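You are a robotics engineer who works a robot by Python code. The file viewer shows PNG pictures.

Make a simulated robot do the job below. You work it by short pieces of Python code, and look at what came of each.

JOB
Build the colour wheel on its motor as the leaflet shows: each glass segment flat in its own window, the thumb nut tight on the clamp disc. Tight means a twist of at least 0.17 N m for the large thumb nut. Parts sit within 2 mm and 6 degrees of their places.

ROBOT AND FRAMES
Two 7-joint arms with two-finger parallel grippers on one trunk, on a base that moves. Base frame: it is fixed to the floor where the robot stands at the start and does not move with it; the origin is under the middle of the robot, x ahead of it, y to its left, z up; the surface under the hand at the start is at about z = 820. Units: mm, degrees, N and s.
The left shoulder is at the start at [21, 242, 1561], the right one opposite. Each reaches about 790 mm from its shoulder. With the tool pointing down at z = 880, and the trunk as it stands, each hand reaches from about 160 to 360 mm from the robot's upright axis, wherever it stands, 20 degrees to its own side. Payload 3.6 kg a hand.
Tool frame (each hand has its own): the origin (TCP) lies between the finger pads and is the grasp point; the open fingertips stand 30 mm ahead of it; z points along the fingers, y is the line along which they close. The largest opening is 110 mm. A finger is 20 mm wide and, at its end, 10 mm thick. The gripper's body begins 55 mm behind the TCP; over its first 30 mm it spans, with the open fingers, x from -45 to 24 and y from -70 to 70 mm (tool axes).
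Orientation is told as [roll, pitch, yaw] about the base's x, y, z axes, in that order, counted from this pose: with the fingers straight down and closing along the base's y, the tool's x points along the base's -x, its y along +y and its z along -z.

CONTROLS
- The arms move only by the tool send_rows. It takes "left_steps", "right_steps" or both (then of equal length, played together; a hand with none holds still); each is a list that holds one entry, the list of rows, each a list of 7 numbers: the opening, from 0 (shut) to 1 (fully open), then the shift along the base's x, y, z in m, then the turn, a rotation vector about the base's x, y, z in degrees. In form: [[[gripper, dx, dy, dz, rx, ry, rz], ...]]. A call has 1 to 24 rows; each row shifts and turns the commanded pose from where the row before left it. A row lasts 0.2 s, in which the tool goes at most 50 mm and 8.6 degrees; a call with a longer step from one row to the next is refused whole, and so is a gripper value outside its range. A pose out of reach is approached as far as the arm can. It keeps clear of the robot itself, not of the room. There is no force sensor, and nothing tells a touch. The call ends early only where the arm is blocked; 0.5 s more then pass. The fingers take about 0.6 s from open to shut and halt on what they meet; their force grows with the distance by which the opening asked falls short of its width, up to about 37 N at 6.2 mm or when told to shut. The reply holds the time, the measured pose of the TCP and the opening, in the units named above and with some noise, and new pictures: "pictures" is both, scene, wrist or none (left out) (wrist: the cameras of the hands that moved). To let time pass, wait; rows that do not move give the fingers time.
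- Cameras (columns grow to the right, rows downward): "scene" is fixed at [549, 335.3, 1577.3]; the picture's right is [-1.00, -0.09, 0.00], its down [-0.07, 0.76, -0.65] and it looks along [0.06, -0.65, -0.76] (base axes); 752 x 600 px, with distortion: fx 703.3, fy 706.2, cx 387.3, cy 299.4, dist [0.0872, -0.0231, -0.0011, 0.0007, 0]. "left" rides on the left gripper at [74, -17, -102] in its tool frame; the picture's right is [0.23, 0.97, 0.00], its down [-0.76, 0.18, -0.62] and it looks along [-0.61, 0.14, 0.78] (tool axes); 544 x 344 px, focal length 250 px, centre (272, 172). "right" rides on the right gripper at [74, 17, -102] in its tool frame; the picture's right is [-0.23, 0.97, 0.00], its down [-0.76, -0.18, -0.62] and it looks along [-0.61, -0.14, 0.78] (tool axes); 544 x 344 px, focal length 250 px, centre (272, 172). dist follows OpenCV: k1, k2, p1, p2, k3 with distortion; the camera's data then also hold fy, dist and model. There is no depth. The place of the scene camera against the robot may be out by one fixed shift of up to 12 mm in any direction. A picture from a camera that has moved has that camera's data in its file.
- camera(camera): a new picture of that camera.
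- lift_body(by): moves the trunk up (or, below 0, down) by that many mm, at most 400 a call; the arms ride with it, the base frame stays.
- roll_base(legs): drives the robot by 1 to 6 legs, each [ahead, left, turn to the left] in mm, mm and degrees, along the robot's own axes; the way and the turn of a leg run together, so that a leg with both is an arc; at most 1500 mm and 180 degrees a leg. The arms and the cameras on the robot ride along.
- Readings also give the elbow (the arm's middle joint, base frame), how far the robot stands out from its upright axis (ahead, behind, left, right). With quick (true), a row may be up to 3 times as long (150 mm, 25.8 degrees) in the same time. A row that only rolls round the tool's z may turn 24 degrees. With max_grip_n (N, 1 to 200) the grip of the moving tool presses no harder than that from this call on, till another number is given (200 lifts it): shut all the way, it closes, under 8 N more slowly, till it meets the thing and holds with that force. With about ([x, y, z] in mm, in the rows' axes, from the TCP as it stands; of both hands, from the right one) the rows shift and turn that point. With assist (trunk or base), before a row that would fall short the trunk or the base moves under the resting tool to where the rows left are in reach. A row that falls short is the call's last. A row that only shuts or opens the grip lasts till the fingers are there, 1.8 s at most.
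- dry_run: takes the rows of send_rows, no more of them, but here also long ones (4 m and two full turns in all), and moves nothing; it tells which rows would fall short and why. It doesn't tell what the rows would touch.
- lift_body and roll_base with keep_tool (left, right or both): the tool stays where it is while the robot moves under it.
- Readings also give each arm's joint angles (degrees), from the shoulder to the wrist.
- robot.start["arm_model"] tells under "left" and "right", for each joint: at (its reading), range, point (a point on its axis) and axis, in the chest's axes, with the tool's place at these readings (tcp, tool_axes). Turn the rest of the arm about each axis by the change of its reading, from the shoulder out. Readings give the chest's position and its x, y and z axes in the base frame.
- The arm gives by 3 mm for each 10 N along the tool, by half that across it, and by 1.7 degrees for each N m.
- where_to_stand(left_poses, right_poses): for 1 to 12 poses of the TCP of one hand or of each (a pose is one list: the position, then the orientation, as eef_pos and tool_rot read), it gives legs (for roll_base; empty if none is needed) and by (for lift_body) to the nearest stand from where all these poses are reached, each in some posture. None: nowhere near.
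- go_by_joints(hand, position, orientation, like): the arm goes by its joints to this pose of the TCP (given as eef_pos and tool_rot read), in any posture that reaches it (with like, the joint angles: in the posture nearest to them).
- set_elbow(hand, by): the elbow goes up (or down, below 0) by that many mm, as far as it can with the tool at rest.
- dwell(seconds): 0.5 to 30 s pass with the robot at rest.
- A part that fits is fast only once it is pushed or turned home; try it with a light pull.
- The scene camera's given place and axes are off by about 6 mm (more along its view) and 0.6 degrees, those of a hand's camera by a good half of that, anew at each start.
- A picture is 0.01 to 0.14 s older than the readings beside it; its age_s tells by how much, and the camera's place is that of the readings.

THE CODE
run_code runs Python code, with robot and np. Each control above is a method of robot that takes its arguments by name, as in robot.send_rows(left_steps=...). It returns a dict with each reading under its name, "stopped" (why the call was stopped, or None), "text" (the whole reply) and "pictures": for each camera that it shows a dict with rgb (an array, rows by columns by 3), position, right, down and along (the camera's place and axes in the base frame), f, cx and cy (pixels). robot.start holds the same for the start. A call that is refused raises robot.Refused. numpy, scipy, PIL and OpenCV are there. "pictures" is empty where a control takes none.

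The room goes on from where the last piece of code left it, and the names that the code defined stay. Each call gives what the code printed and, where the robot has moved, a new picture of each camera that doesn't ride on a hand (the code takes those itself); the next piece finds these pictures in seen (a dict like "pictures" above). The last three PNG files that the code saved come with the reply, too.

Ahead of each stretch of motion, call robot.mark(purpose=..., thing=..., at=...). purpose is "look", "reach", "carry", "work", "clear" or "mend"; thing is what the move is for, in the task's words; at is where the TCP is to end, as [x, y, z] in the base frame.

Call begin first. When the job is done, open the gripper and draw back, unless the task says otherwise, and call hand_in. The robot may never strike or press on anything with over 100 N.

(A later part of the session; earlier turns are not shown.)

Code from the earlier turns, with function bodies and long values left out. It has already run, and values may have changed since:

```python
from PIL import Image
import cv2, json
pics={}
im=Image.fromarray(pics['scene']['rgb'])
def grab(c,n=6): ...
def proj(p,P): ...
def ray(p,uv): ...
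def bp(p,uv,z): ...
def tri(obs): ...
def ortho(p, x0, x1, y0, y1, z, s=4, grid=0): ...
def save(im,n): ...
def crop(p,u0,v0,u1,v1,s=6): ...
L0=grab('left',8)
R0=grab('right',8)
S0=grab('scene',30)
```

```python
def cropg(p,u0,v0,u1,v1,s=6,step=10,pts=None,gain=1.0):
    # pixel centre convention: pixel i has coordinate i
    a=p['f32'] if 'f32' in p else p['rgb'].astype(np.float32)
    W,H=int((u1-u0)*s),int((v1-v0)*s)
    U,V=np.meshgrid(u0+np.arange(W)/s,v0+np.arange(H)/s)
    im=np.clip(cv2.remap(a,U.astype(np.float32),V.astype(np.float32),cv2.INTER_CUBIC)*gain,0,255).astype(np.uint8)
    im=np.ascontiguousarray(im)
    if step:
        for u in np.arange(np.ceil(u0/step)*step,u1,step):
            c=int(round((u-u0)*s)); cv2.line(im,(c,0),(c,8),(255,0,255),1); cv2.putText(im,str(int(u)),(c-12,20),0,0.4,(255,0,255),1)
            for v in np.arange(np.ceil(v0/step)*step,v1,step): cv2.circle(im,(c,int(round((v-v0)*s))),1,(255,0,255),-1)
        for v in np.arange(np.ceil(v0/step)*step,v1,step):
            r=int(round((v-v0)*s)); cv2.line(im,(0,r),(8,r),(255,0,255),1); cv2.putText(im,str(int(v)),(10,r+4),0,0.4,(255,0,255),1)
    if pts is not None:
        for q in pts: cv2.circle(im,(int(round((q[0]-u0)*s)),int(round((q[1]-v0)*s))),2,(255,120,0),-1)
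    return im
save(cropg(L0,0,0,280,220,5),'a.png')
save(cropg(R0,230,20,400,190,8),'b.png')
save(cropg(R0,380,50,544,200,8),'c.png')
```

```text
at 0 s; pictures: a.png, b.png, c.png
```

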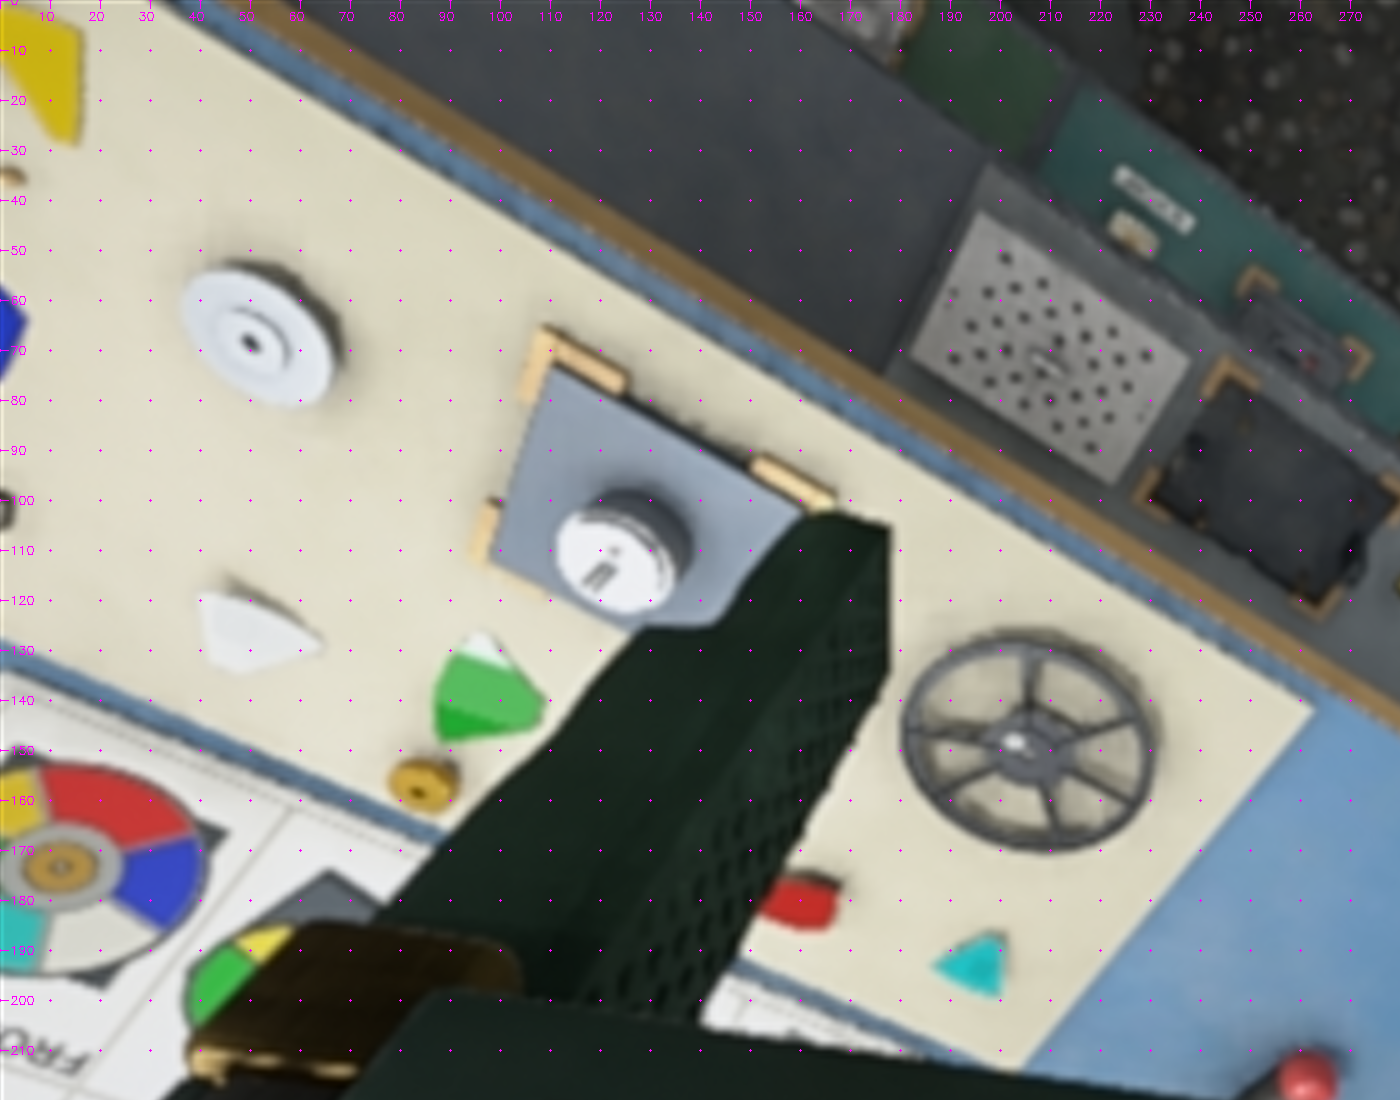

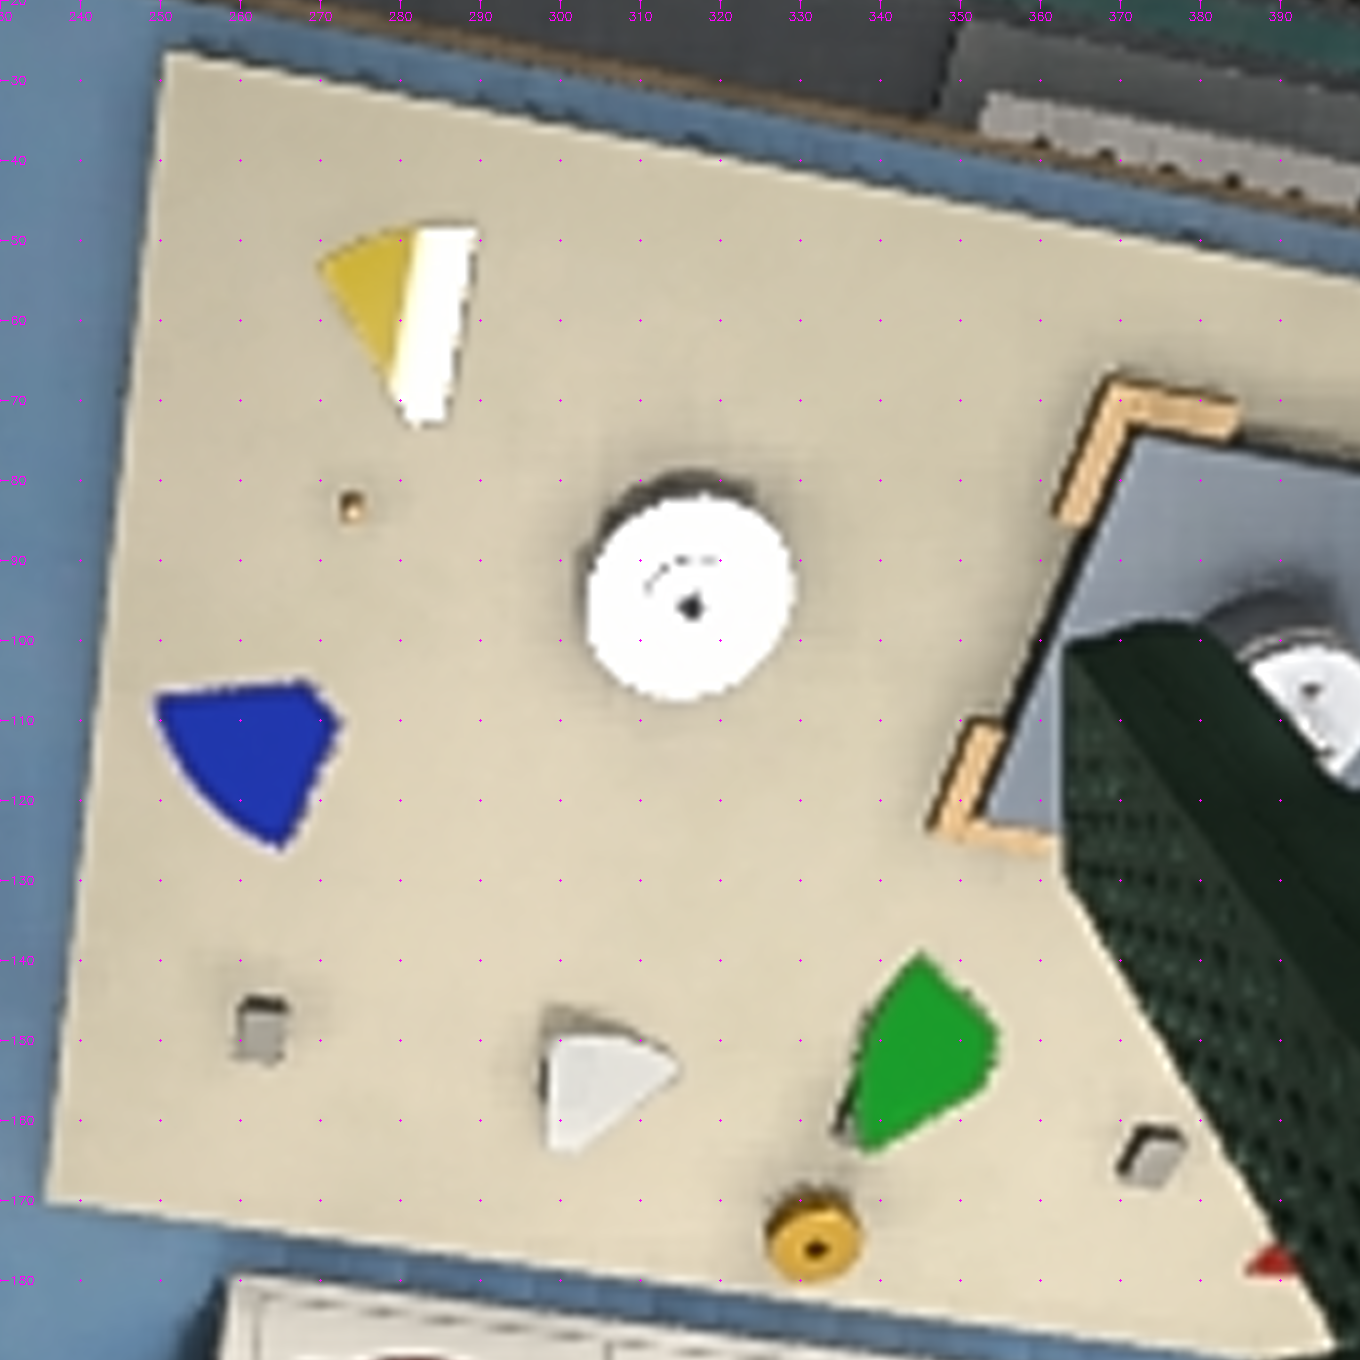

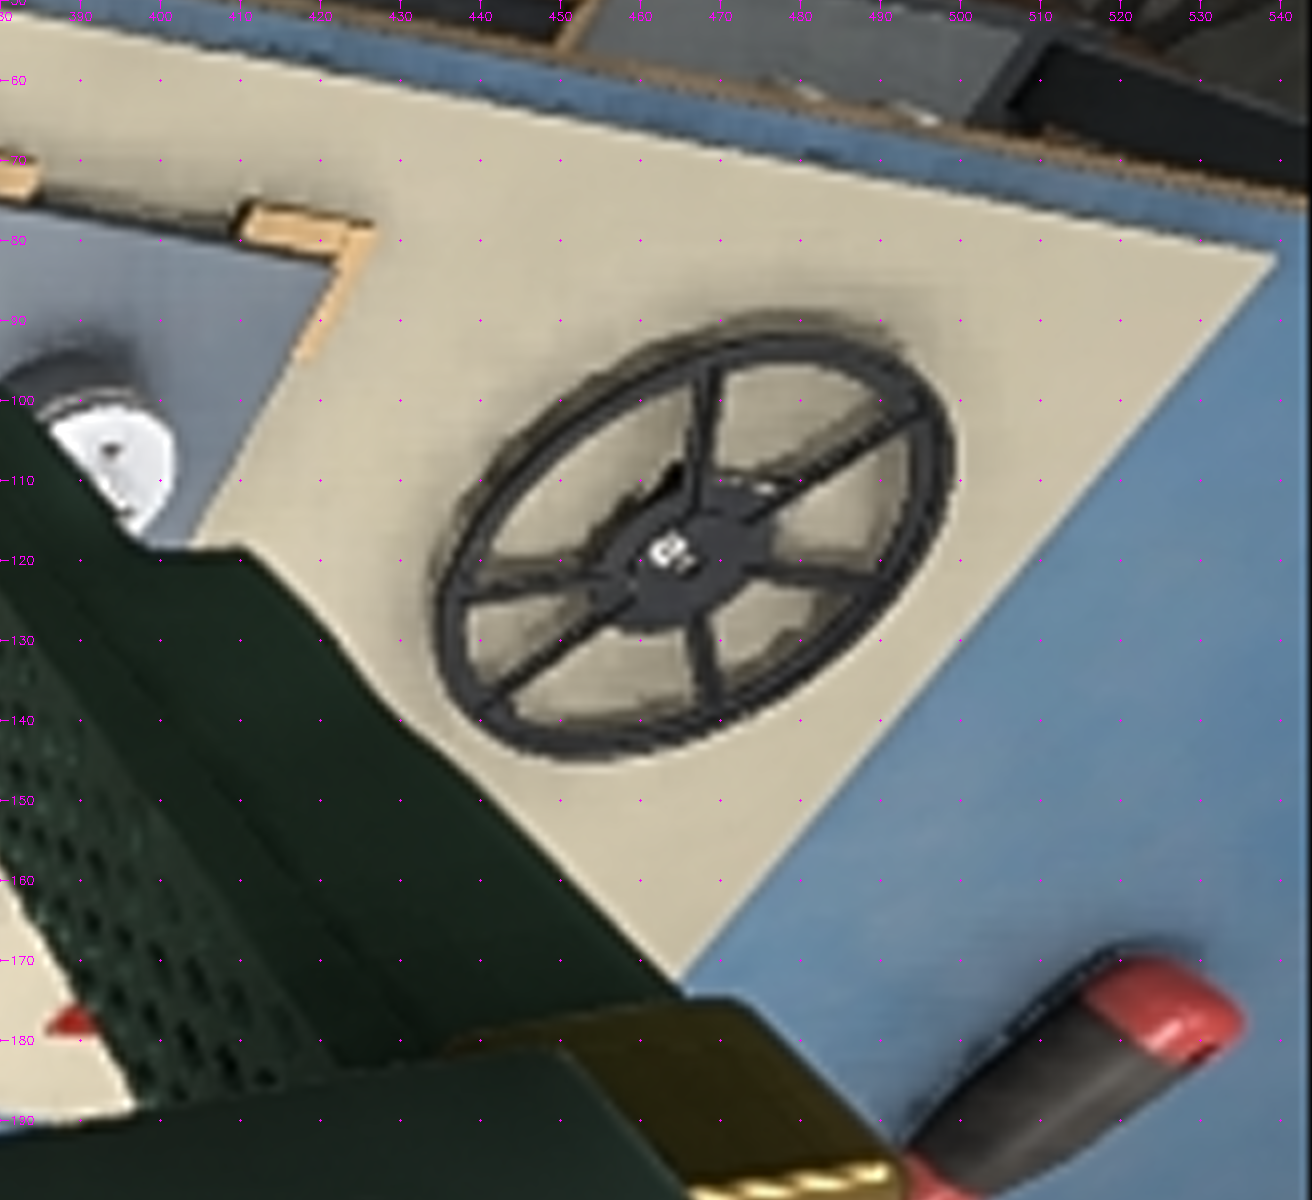

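```python
save(cropg(S0,325,195,525,420,7),'a.png')
save(cropg(S0,135,250,385,575,5),'b.png')
```

```text
at 0 s; pictures: a.png, b.png
```

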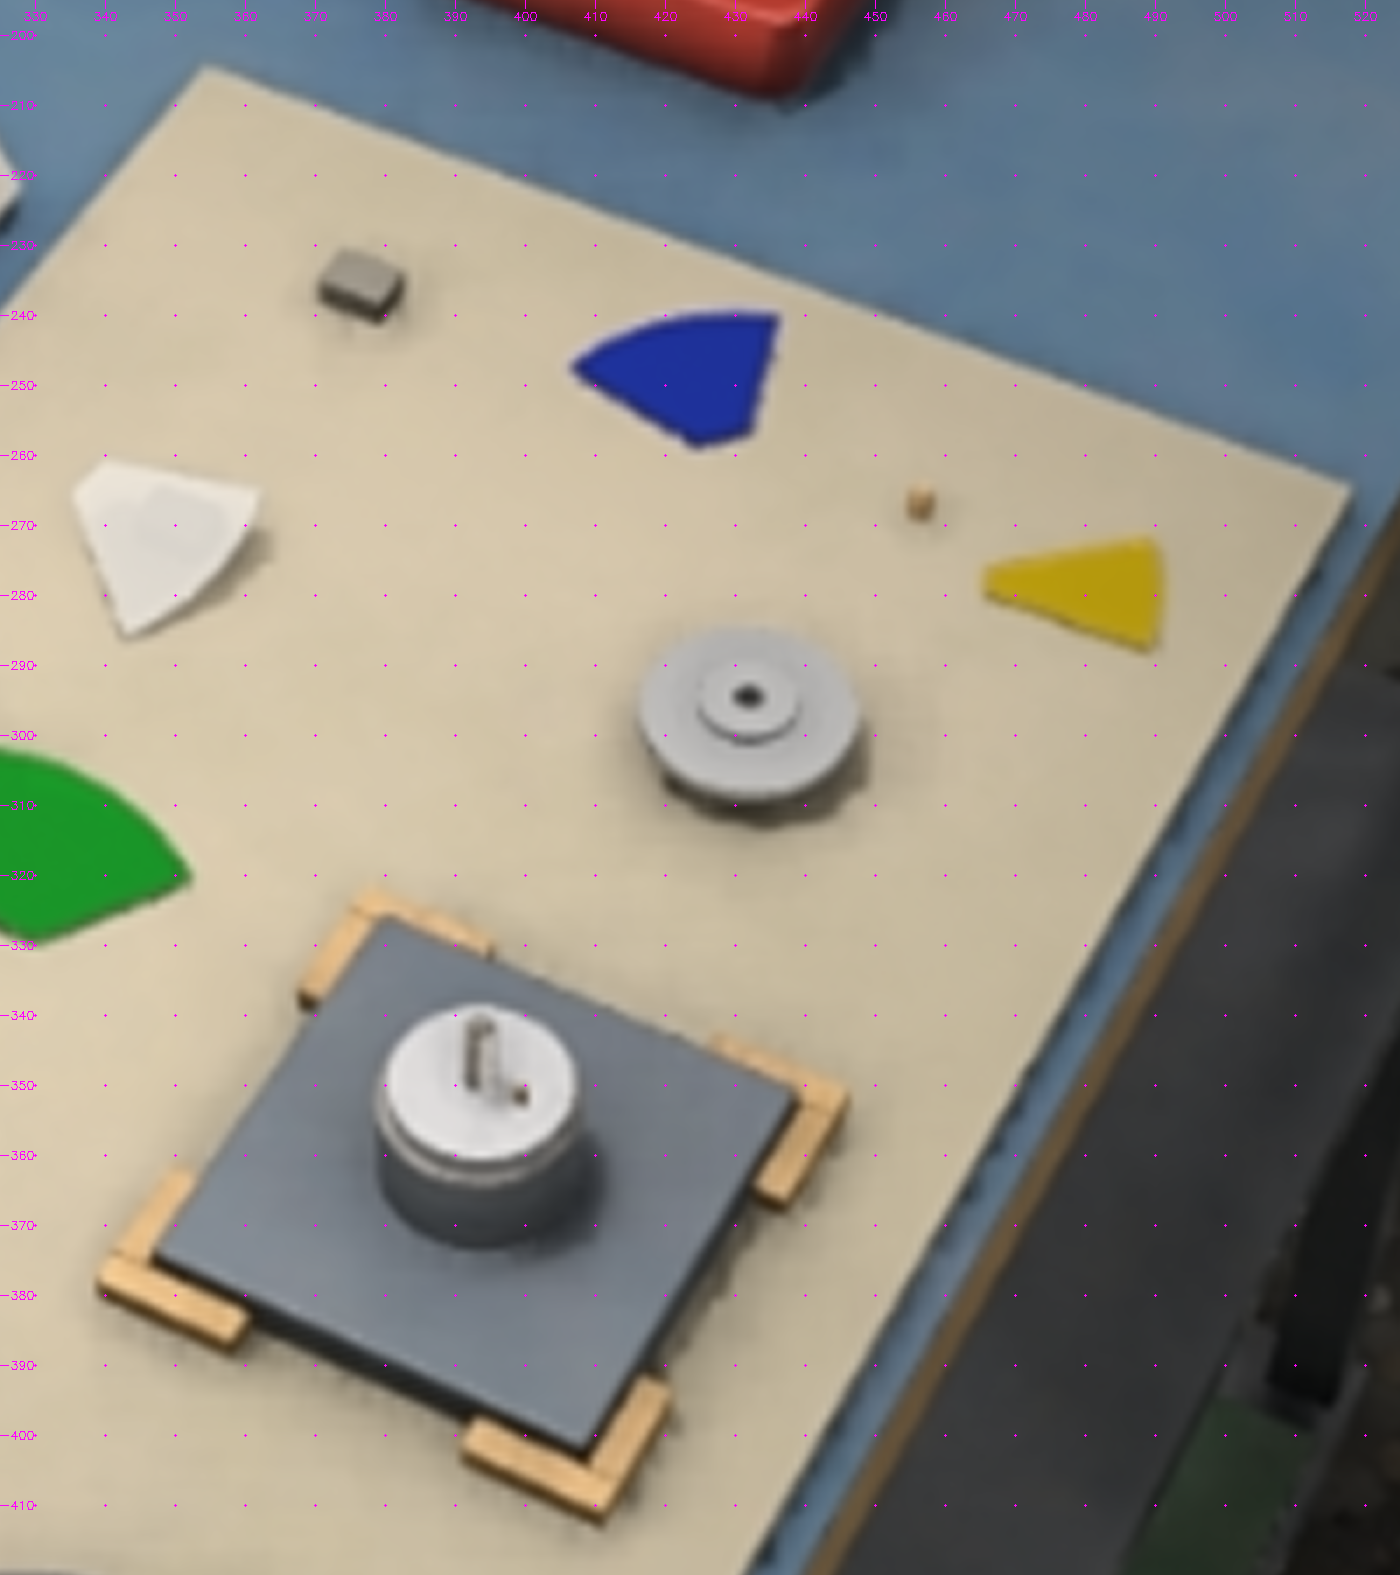

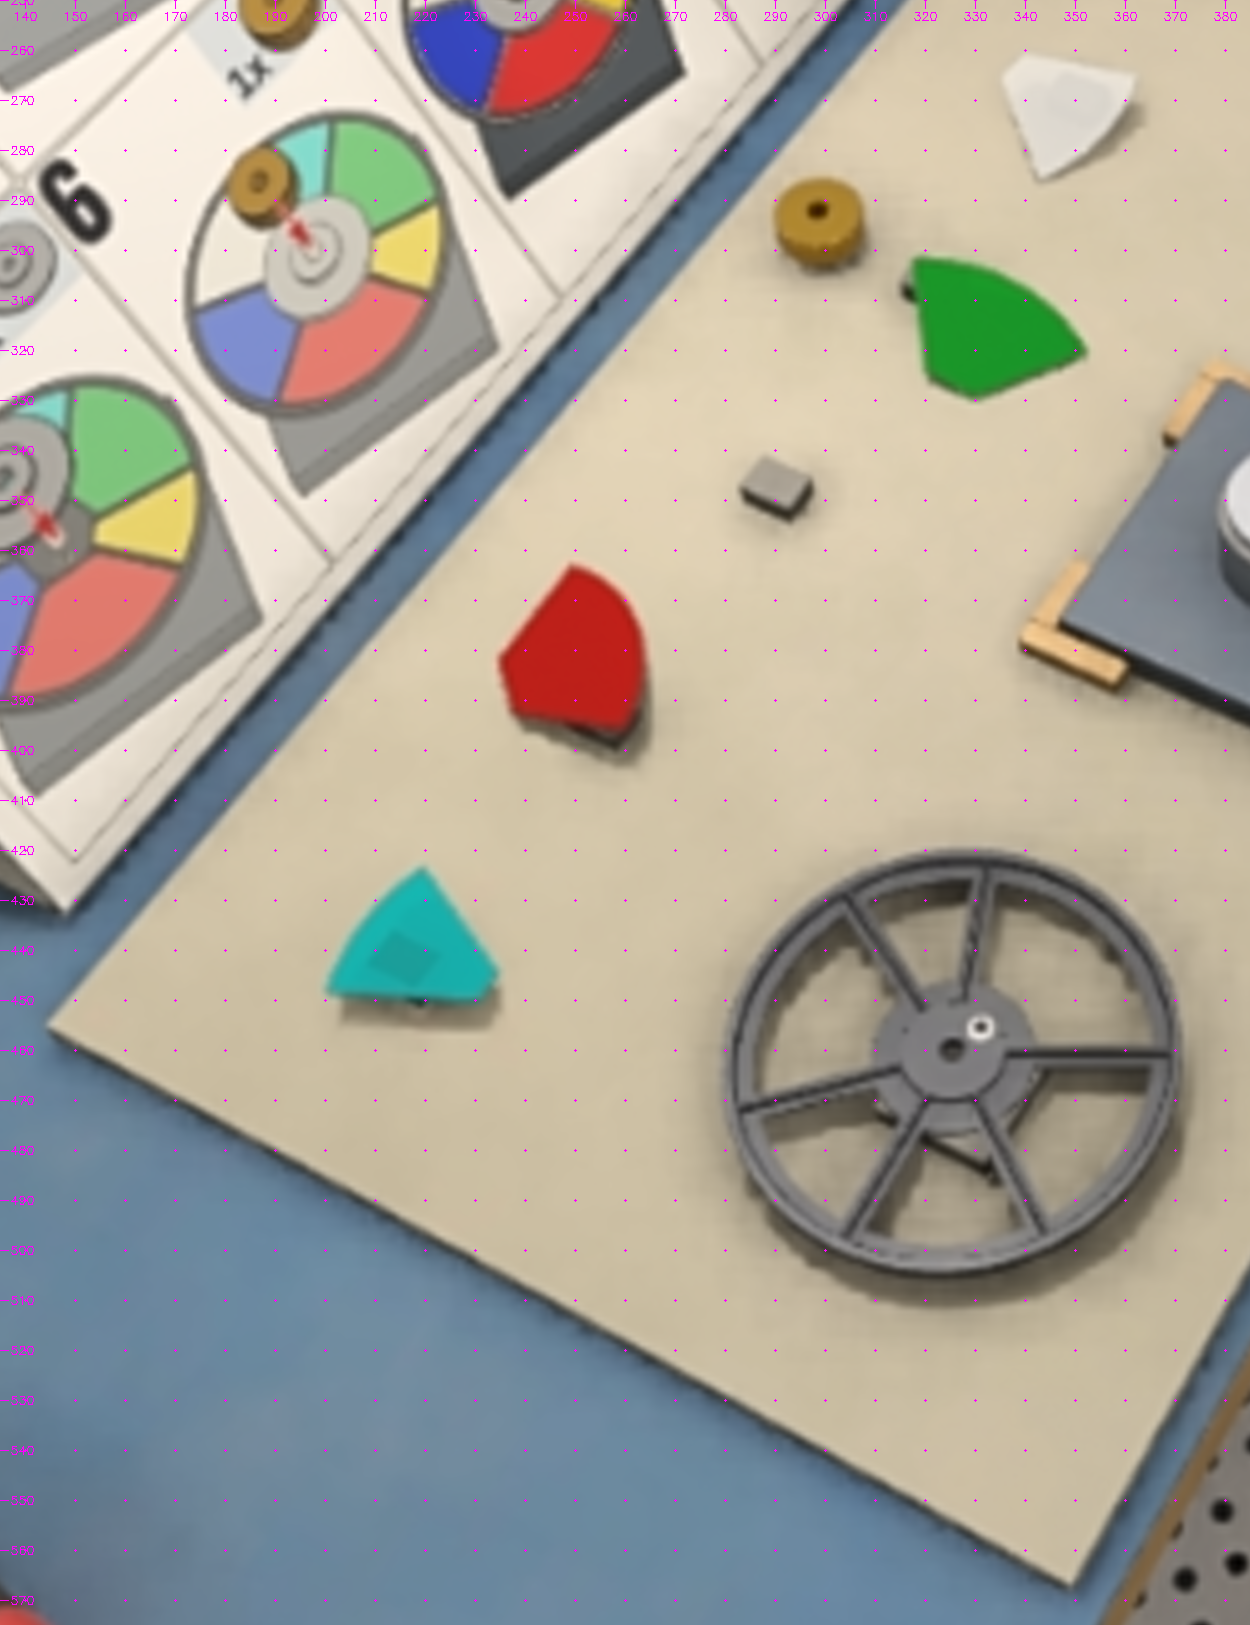

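```python
sa=lambda x,y:(S0,np.array([325+x/7,195+y/7])); sb=lambda x,y:(S0,np.array([135+x/5,250+y/5]))
rb=lambda x,y:(R0,np.array([230+x/8,20+y/8])); rc=lambda x,y:(R0,np.array([380+x/8,50+y/8])); la=lambda x,y:(L0,np.array([x/5,y/5]))
O={'Mfr':[sa(205,64),rb(46,1201)],'Mnr':[sa(1354,487),rb(164,52)],'Mnl':[sb(1072,1585),rc(1279,255),la(1316,708)],
'disc':[sa(748,696),rb(691,607),la(251,343)],'nut':[sb(818,210),rb(816,1248),la(418,792)],'ring':[sb(981,1027),rc(668,550),la(1015,742)],
'shaft':[sa(480,1024),la(592,583)],'pin':[sa(519,1092),rb(1312,690),la(615,552)],
'b1':[sa(570,368),rb(283,852)],'b2':[sa(779,314),rb(153,697)],'b3':[sa(752,433),rb(308,680)],'b4':[sa(697,447),rb(344,722)],
'y1':[sa(1155,538),rb(317,263)],'y2':[sa(1152,651),rb(478,229)],
'w1':[sa(262,489),rb(549,1037),la(197,590)],'w2':[sa(126,638),rb(681,1070),la(326,645)],'w3':[sa(72,490),rb(578,1152),la(240,675)],'w4':[sa(103,459),rb(547,1146),la(207,660)],
'g1':[sb(914,257),rb(866,1156),la(438,743)],'g2':[sb(1088,351),rb(921,951),la(480,630)],'g3':[sb(977,400),rb(999,1032),la(547,700)],'g4':[sb(929,376),rb(987,1088),la(538,730)],
'r1':[sb(572,565),rb(1243,1273)],
'c1':[sb(422,866),la(930,965)],'c2':[sb(325,992),la(1002,998)],
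'p1':[sa(796,1095),rb(1135,434),la(553,372)],'p2':[sa(385,915),rb(978,818),la(490,560)],'p3':[sa(585,1447),rc(337,267)],
}
for k,o in O.items():
    X,e=tri(o); print(k,X.round(1),e)
```

```text
Mfr [ 675.8 -500.4  818.2] [array([0., 0.]), array([0., 0.])]
Mnr [ 418.8 -392.1  816.7] [array([0.2, 0.1]), array([0. , 0.2])]
Mnl [612.7  67.2 819.5] [array([0.4, 0.2]), array([0. , 1.5]), array([ 0.1, -1. ])]
disc [ 542.7 -310.2  837.1] [array([ 0.7, -2.5]), array([-0.1,  1.4]), array([ 3.2, -0.8])]
nut [ 729.  -298.3  836.3] [array([ 0.3, -2.1]), array([0.1, 1.6]), array([ 2.3, -1.7])]
ring [648.8 -53.1 833.1] [array([ 0.2, -0.8]), array([0. , 1.5]), array([ 0.7, -1.2])]
shaft [ 588.3 -193.9  874.8] [array([-0.3, -1.3]), array([ 1. , -0.3])]
pin [ 579.7 -189.9  861.4] [array([ 0.6, -1.5]), array([-0.2,  1.9]), array([ 1.8, -1.4])]
b1 [ 586.1 -410.8  819.1] [array([-0.1, -0.1]), array([ 0. , -0.1])]
b2 [ 541.6 -430.3  819.3] [array([0.2, 0.2]), array([-0. ,  0.2])]
b3 [ 545.8 -394.9  818.7] [array([0.2, 0.1]), array([-0. ,  0.2])]
b4 [ 557.3 -389.2  819.4] [array([0.2, 0.1]), array([-0. ,  0.1])]
y1 [ 460.8 -372.4  818.5] [array([0.1, 0.1]), array([0. , 0.1])]
y2 [ 461.7 -339.9  819.7] [array([0.1, 0.1]), array([0. , 0.1])]
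w1 [ 645.3 -357.3  837.3] [array([ 0.7, -2.4]), array([0.1, 1.8]), array([ 3.1, -1.7])]
w2 [ 670.5 -326.2  824.2] [array([ 0.5, -2.7]), array([-0. ,  1.2]), array([ 2.9, -1.2])]
w3 [ 684.8 -356.   834.2] [array([ 0.7, -2.1]), array([0.1, 1.8]), array([ 2.8, -1.7])]
w4 [ 678.8 -363.7  836.6] [array([ 1. , -2.4]), array([-0.1,  1.7]), array([ 3.4, -1.4])]
g1 [ 699.5 -283.5  837.3] [array([ 0.4, -2.5]), array([0. , 1.5]), array([ 2.5, -1.6])]
g2 [ 648.9 -264.5  824.5] [array([ 0.7, -2.2]), array([-0.2,  1.6]), array([ 2.5, -1.2])]
g3 [ 678.  -245.5  823.3] [array([-0., -2.]), array([0.2, 1.3]), array([ 1.8, -1.5])]
g4 [ 691.8 -249.6  827. ] [array([-0.2, -2.1]), array([0.2, 1.1]), array([ 1.7, -1.5])]
r1 [ 775.2 -180.7  820.4] [array([0.3, 0.3]), array([-0.1,  0.2])]
c1 [789.3 -84.7 834.5] [array([-0.4, -1.8]), array([ 0.9, -0.4])]
c2 [803.1 -49.4 835.5] [array([-0.4, -1.8]), array([ 0.8, -0.4])]
p1 [ 530.3 -216.6  831.8] [array([-0.1, -2.2]), array([0.1, 2. ]), array([ 2., -2.])]
p2 [ 610.4 -251.   832.7] [array([ 0.3, -1.8]), array([0.1, 1.6]), array([ 1.9, -1.5])]
p3 [ 563.2 -134.2  829.5] [array([0.7, 0.4]), array([-0.2,  0.6])]
at 0 s; pictures: none, as the robot has not moved
```

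```python
from scipy.optimize import least_squares
from scipy.spatial.transform import Rotation as Rot
c=bp(S0,np.array([325.4,459.8]),831); print(c, bp(S0,np.array([331.2,455.4]),831)-c)
for q in [(750,228),(415,303),(160,808),(415,1108),(892,1103),(1195,677)]:
    P=bp(S0,np.array([270+q[0]/12-.5,405+q[1]/12-.5]),830)-c
    print(np.degrees(np.arctan2(P[1],P[0])).round(1),np.hypot(*P[:2]).round(1))
save(ortho(S0,c[0]-60,c[0]+60,c[1]-60,c[1]+60,831,10,10),'a.png')
# leaflet rectification
src=np.float32([[219.5,40],[328,221],[149,433],[-22,243]])
Hm=cv2.getPerspectiveTransform(src,np.float32([[1600,0],[1600,1100],[0,1100],[0,0]]))
save(cv2.warpPerspective(S0['rgb'],Hm,(1600,1100),flags=cv2.INTER_CUBIC),'b.png')
m=bp(S0,np.array([393.6,349.7]),855);print(m)
save(ortho(S0,m[0]-30,m[0]+30,m[1]-30,m[1]+30,855,15,10),'c.png')
```

```text
[655.08246882 -47.12611418 831.        ] [-5.92301143 -6.1184014   0.        ]
-90.9 48.6
-49.9 48.8
21.6 50.1
69.5 49.3
122.8 49.9
-176.1 50.8
[ 587.70212305 -193.53457581  855.        ]
at 0 s; pictures: a.png, b.png, c.png
```

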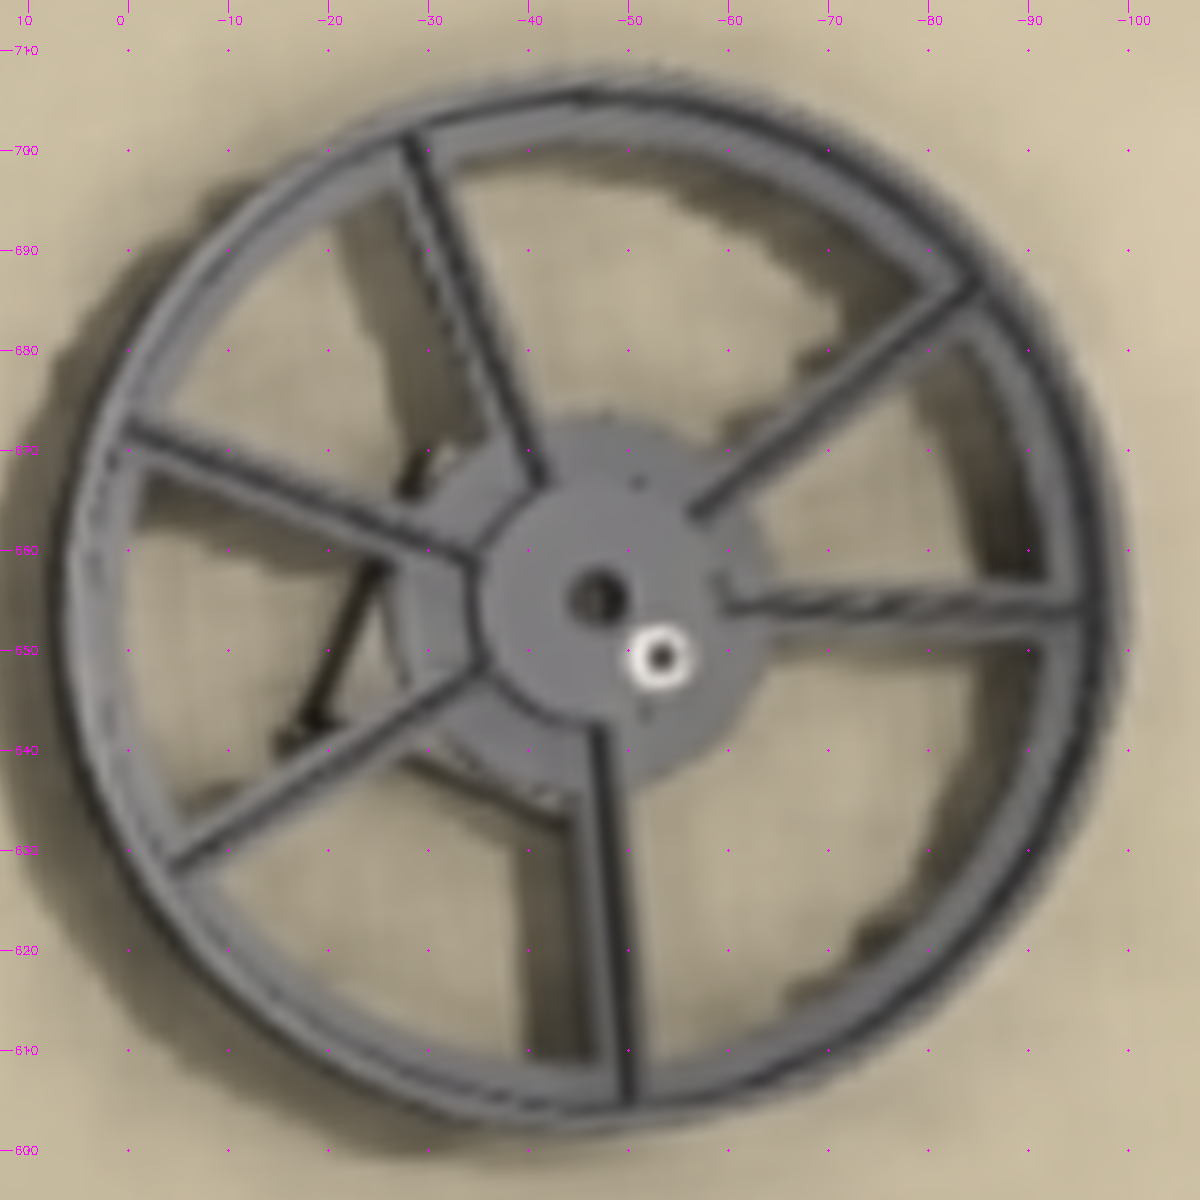

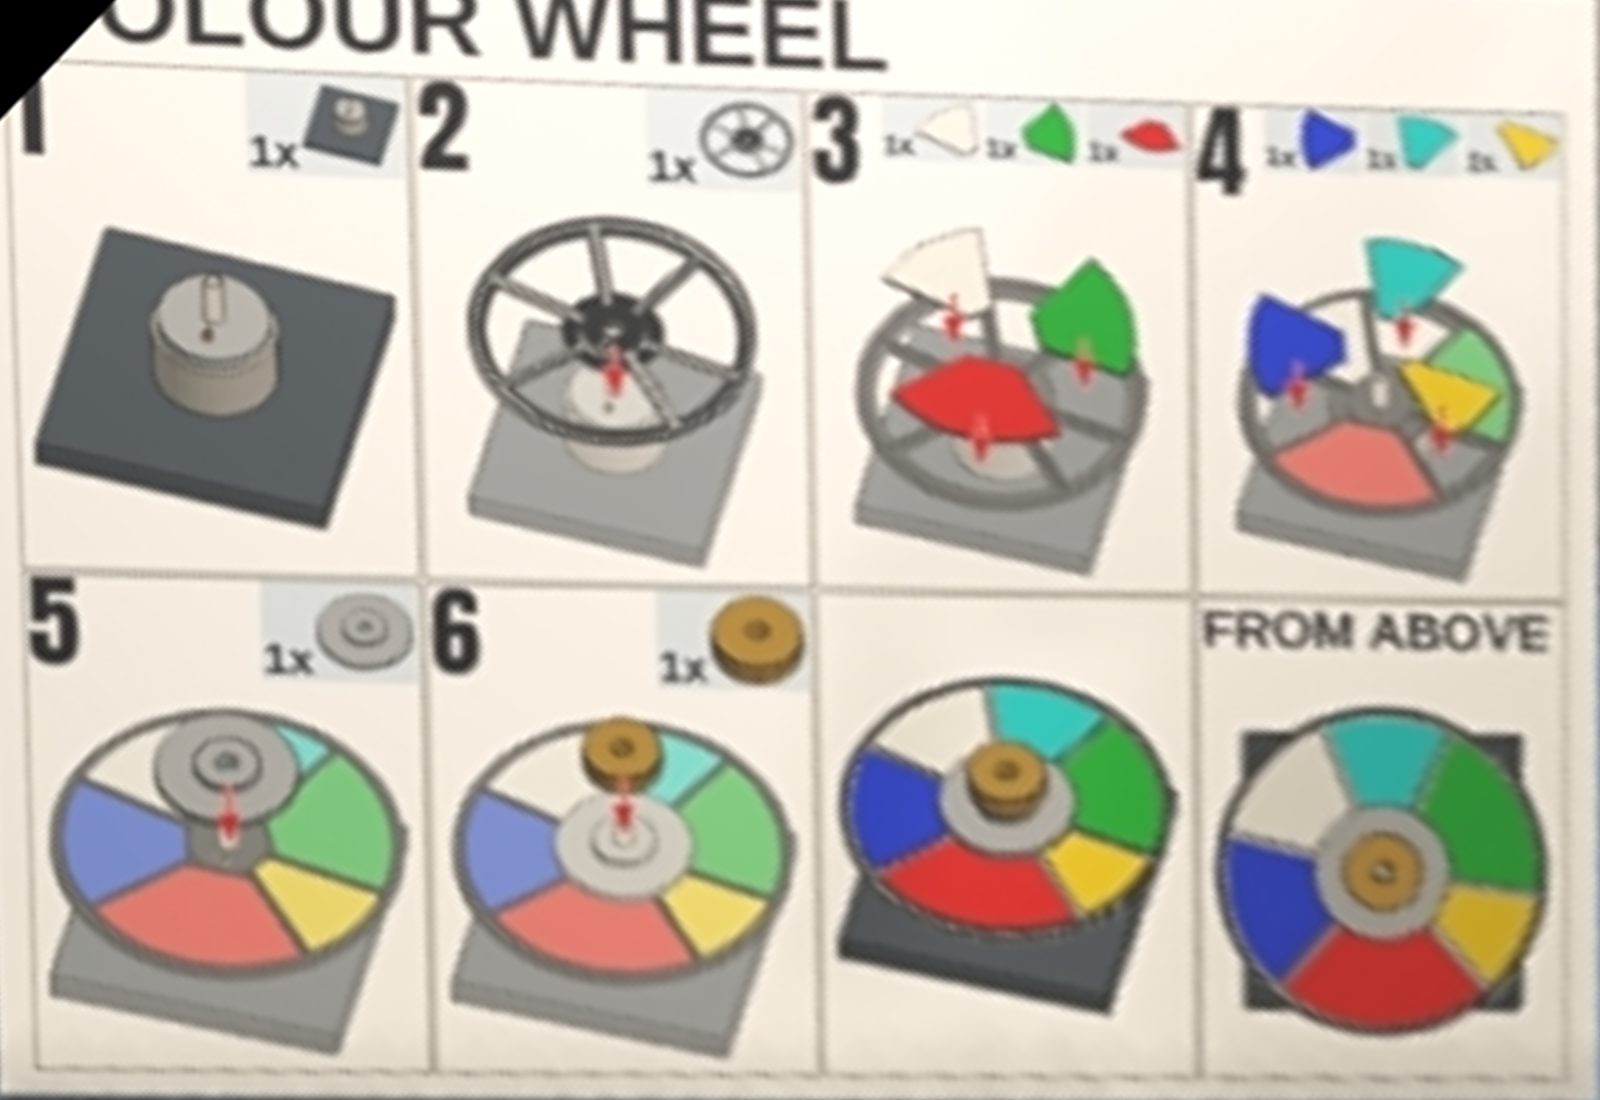

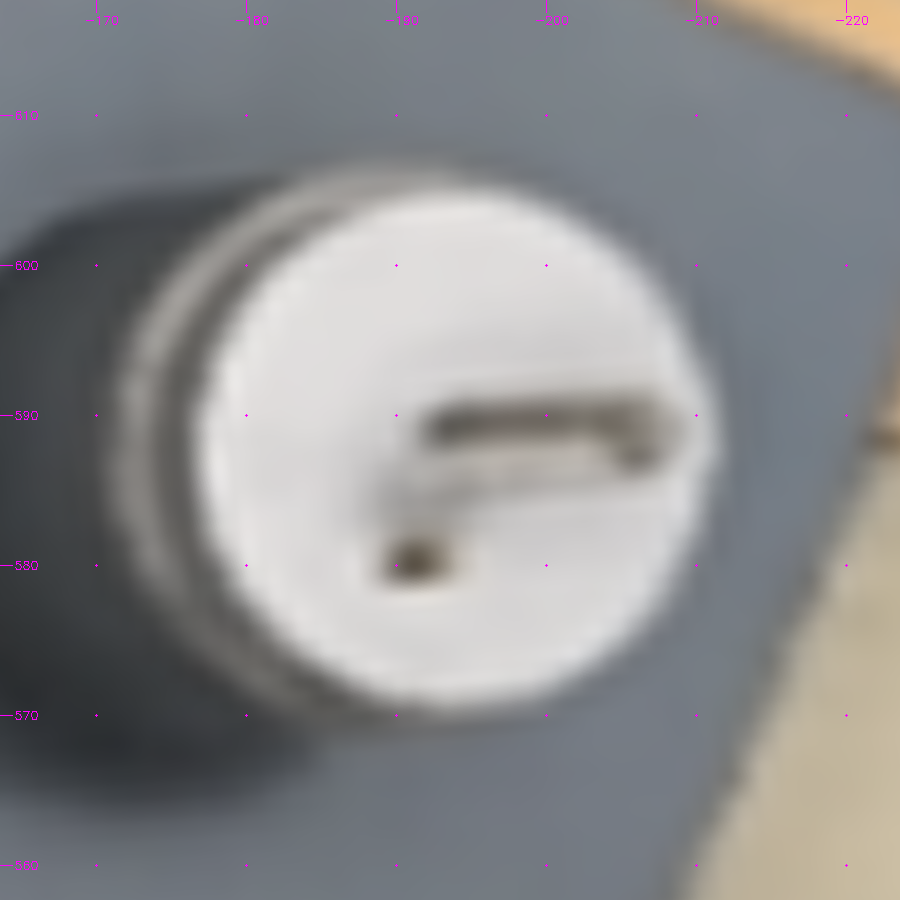

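```python
R0T=np.diag([-1.,1,-1])
def Rtool(rpy): return Rot.from_euler('xyz',rpy,degrees=True).as_matrix()@R0T
def rpy_of(R): return Rot.from_matrix(R@R0T).as_euler('xyz',degrees=True)
r=robot.camera(camera='right'); print(r.keys())
rs=[robot.camera(camera='right') for i in range(12)]
if 'right_eef_pos' in rs[0]:
    A=np.array([list(q['right_eef_pos'])+list(q['right_tool_rot'])+[q['right_finger_gap']] for q in rs]); print(A.mean(0),A.std(0))
A=np.array([list(q['pictures']['right']['position'])+list(q['pictures']['right']['along']) for q in rs]); print(A.mean(0),A.std(0))
print(r['text'])
T=np.array(robot.start['right_eef_pos']);Rt=Rtool(robot.start['right_tool_rot'])
s=10
ys=-85+np.arange(170*s)/s; zs=-30+np.arange(70*s)/s
Y,Z=np.meshgrid(ys,zs)
uv=proj(R0,np.stack([np.full_like(Y,10),Y,Z],-1)@Rt.T+T).astype(np.float32)
im=np.ascontiguousarray(np.clip(cv2.remap(R0['f32'],uv[...,0],uv[...,1],cv2.INTER_CUBIC)*1.8,0,255).astype(np.uint8))
for y in range(-80,81,5):
    for z in range(-30,40,5): cv2.circle(im,((y+85)*s,(z+30)*s),1,(255,0,255),-1)
    if y%10==0: cv2.putText(im,str(y),((y+85)*s-10,12),0,0.4,(255,0,255),1)
for z in range(-20,40,10): cv2.putText(im,str(z),(2,(z+30)*s),0,0.4,(255,0,255),1)
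save(im,'a.png')
poses=[[655,-47,858,0,0,10],[588,-194,885,0,0,-60],[790,-65,858,0,0,-20],[765,-148,855,0,0,-50],[729,-298,858,0,0,-23],[475,-356,850,0,0,-90],[558,-410,850,0,0,-23],[668,-350,855,0,0,50],[588,-194,950,0,0,60]]
print(robot.where_to_stand(right_poses=poses)['text'])
```

```text
dict_keys(['stopped', 'text', 'taken', 'pictures'])
[ 3.6440e+02 -3.4500e+02  1.2504e+03  6.0570e-01 -1.4330e-01 -7.8270e-01] [5.68434189e-14 0.00000000e+00 2.27373675e-13 1.11022302e-16
 0.00000000e+00 1.11022302e-16]
taken
legs: [[300.0, 150.0, 0.0]]
by: -300.0
at 0 s; pictures: scene, a.png
```

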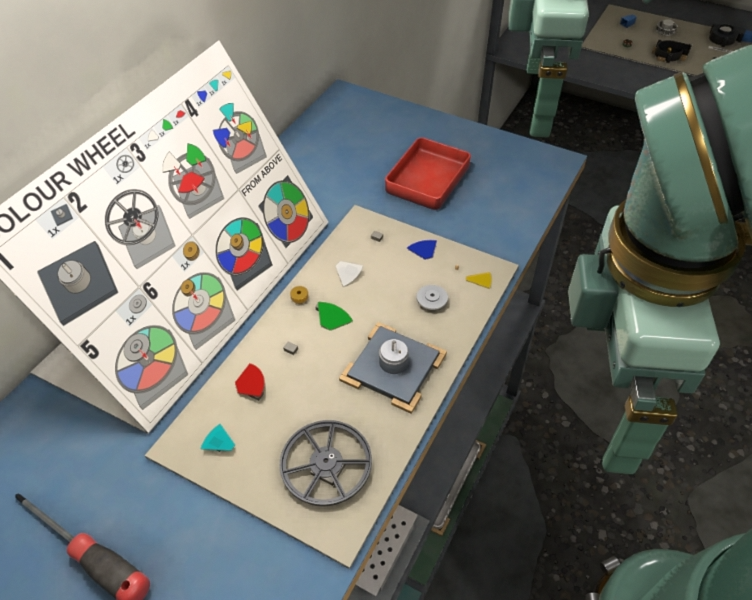

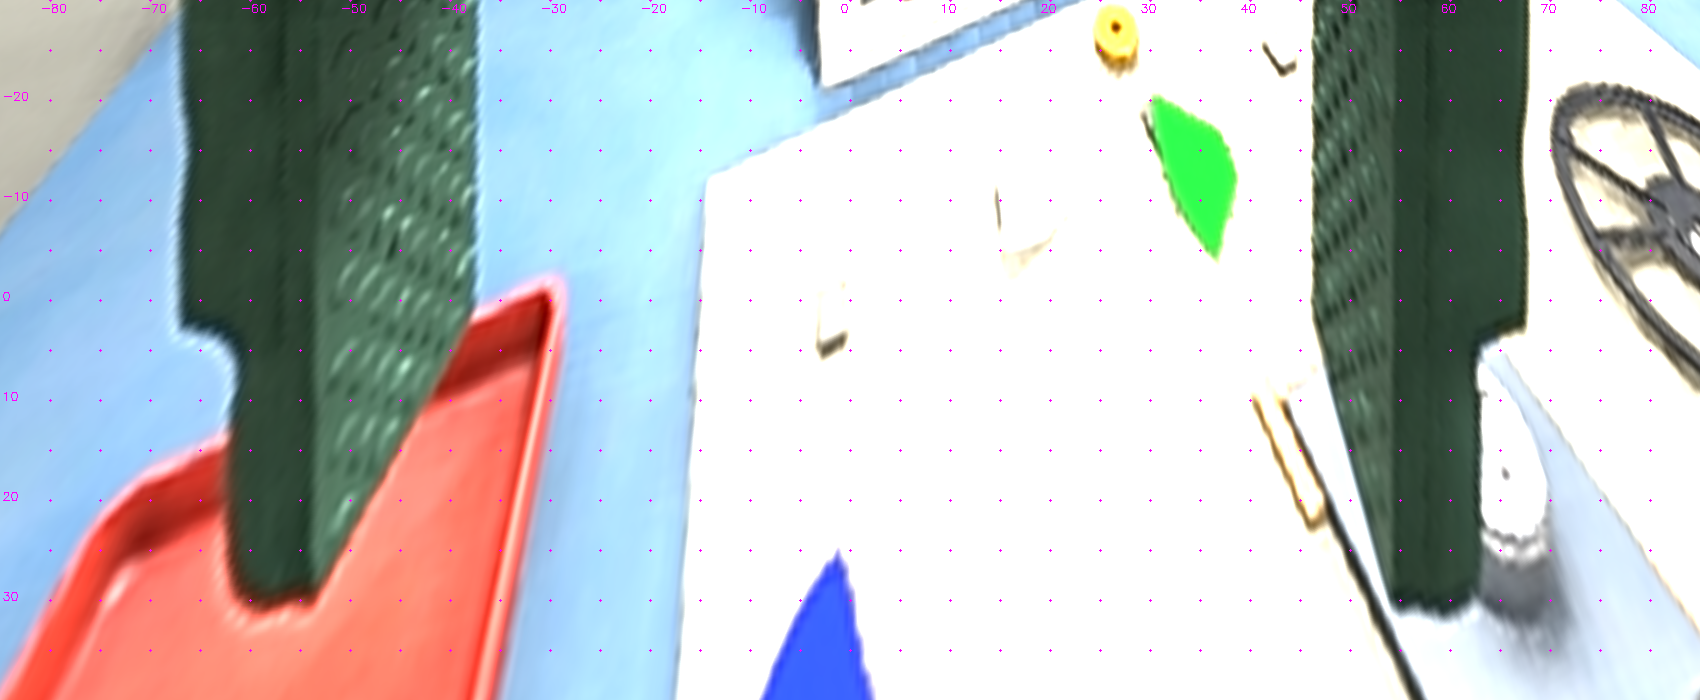

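```python
AM=robot.start['arm_model']
def fk(q,hand='right'):
    m=AM[hand]; R=np.eye(3); t=np.zeros(3); el=None
    for i in range(7):
        a=np.array(m['axis'][i]); a/=np.linalg.norm(a); p=np.array(m['point'][i])
        if i==3: el=R@p+t
        Ri=Rot.from_rotvec(a*np.radians(q[i]-m['at'][i])).as_matrix()
        t=R@(p-Ri@p)+t; R=R@Ri
    return R@np.array(m['tcp'])+t, R@np.array(m['tool_axes']).T, el
def ik(P,R,q0,hand='right',w=0.02):
    rg=np.array(AM[hand]['range']); q0=np.clip(q0,rg[:,0]+3.1,rg[:,1]-3.1)
    def f(q):
        p,r,_=fk(q,hand); return np.r_[p-P,Rot.from_matrix(r@R.T).as_rotvec()*300,w*(q-q0)*np.array([1,1,1,1,1,1,0.1])]
    s=least_squares(f,q0,bounds=(rg[:,0]+3,rg[:,1]-3),max_nfev=60)
    return s.x,np.linalg.norm(s.fun[:6])
q0=np.array(AM['right']['at'])
for chest in [(270,130,1311),(270,130,1281)]:
    print(chest)
    for nm,P in dict(wheel=(655,-47,858),motor=(588,-194,887),motorhi=(588,-194,950),cyan=(785,-65,858),red=(765,-148,855),nut=(729,-298,858),yel=(475,-356,850),blue=(558,-410,850),white=(668,-350,855)).items():
        q,e=ik(np.array(P)-chest,Rtool([0,0,0]),q0); print(nm,q.round(0),round(e,2),(fk(q)[2]+chest).round(0))
q,e=ik(np.array((588,-194,887))-chest,Rtool([0,0,30]),q0);print(q.round(0))
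```

```text
(270, 130, 1311)
wheel [ 44.  35. -75.  93.  81. -95.  85.] 0.0 [ 483. -268. 1121.]
motor [ 36.  64. -70. 111.  82. -84.  73.] 0.01 [ 393. -379. 1185.]
motorhi [ 42.  69. -68. 119.  91. -93.  78.] 0.0 [ 390. -392. 1215.]
cyan [ 54.  19. -71.  53.  85. -89.  58.] 0.01 [ 540. -189. 1140.]
red [ 50.  31. -68.  61.  86. -87.  53.] 0.01 [ 512. -251. 1141.]
nut [ 45.  47. -63.  62.  92. -82.  35.] 0.0 [ 463. -323. 1159.]
yel [ 26.  87. -82. 106.  77. -45.  43.] 0.01 [ 314. -421. 1271.]
blue [ 29.  78. -70.  84.  96. -57.  23.] 0.01 [ 343. -410. 1234.]
white [ 38.  60. -63.  72.  93. -76.  31.] 0.0 [ 411. -367. 1178.]
(270, 130, 1281)
wheel [ 46.  37. -75.  98.  85. -99.  89.] 0.0 [ 488. -277. 1104.]
motor [ 39.  66. -69. 115.  86. -88.  76.] 0.01 [ 392. -386. 1169.]
motorhi [ 45.  70. -67. 122.  97. -97.  80.] 0.0 [ 389. -396. 1198.]
cyan [ 55.  22. -70.  60.  88. -94.  63.] 0.01 [ 541. -204. 1120.]
red [ 52.  34. -68.  67.  89. -92.  57.] 0.0 [ 512. -265. 1122.]
nut [ 47.  51. -63.  67.  94. -87.  39.] 0.0 [ 458. -336. 1143.]
yel [ 30.  91. -83. 110.  79. -48.  43.] 0.01 [ 304. -424. 1263.]
blue [ 32.  82. -71.  89.  98. -60.  25.] 0.01 [ 335. -416. 1225.]
white [ 40.  63. -63.  77.  96. -80.  35.] 0.0 [ 405. -378. 1164.]
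[ 39.  66. -69. 115.  86. -88.  46.]
at 0 s; pictures: none, as the robot has not moved
```

```python
VIEWS=[]; ST={}
def upd(r):
    ST['r']=r; ST['P']=np.array(r['right_eef_pos'],float); ST['rpy']=np.array(r['right_tool_rot'],float); ST['R']=Rtool(ST['rpy']); ST['gap']=r['right_finger_gap']; ST['q']=np.array(r['right_joint angles'])
    print('t',r['t'],'P',ST['P'],'rpy',ST['rpy'],'gap',ST['gap'],'q',ST['q'],'stopped',r['stopped'])
def snap(name,n=6):
    p=grab('right',n); p['name']=name; p['T']=ST['P'].copy(); p['Rt']=ST['R'].copy(); p['gap']=ST['gap']; VIEWS.append(p); return p
upd(robot.start); R0['name']='start';R0['T']=ST['P'].copy();R0['Rt']=ST['R'].copy();R0['gap']=110;VIEWS.append(R0)
robot.mark(purpose='reach',thing='wheel',at=[655,-47,853])
r=robot.roll_base(legs=[[270,130,0]]); print(r['text']); upd(r)
v=snap('rolled'); save(cropg(v,0,0,544,230,2.5,0),'a.png')
```

```text
t 0.0 P [ 439.  -363.2 1148.9] rpy [ 0.  -0.1 -0.1] gap 110.0 q [ 46.4  51.9 -65.6  83.   92.3 -90.3  55.1] stopped None
t: 3.5
left_eef_pos: [681.7, 169.0, 1176.9]
left_tool_rot: [0.0, 0.1, -0.1]
left_finger_gap: 109.8
left_joint angles: [24.5, -7.6, -29.5, 86.1, 63.1, -144.0, 89.1]
left_elbow: [443.6, 312.9, 1288.5]
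right_eef_pos: [709.1, -234.2, 1148.4]
right_tool_rot: [0.0, 0.1, -0.2]
right_finger_gap: 110.0
right_joint angles: [46.4, 51.8, -65.6, 83.0, 92.3, -90.3, 55.2]
right_elbow: [451.1, -341.9, 1425.4]
trunk travel left (down, up): [-674.0, 89.0]
robot x, y, heading: [268.8, 129.6, -0.2]
stands out: [500.0, 326.0, 303.0, 542.0]
chest position: [273.5, 129.8, 1560.6]
chest axes: [[1.0, -0.0044, -0.0036], [0.0044, 1.0, -0.0006], [0.0036, 0.0005, 1.0]]
t 3.5 P [ 709.1 -234.2 1148.4] rpy [ 0.   0.1 -0.2] gap 110.0 q [ 46.4  51.8 -65.6  83.   92.3 -90.3  55.2] stopped None
at 3 s; pictures: scene, a.png
```

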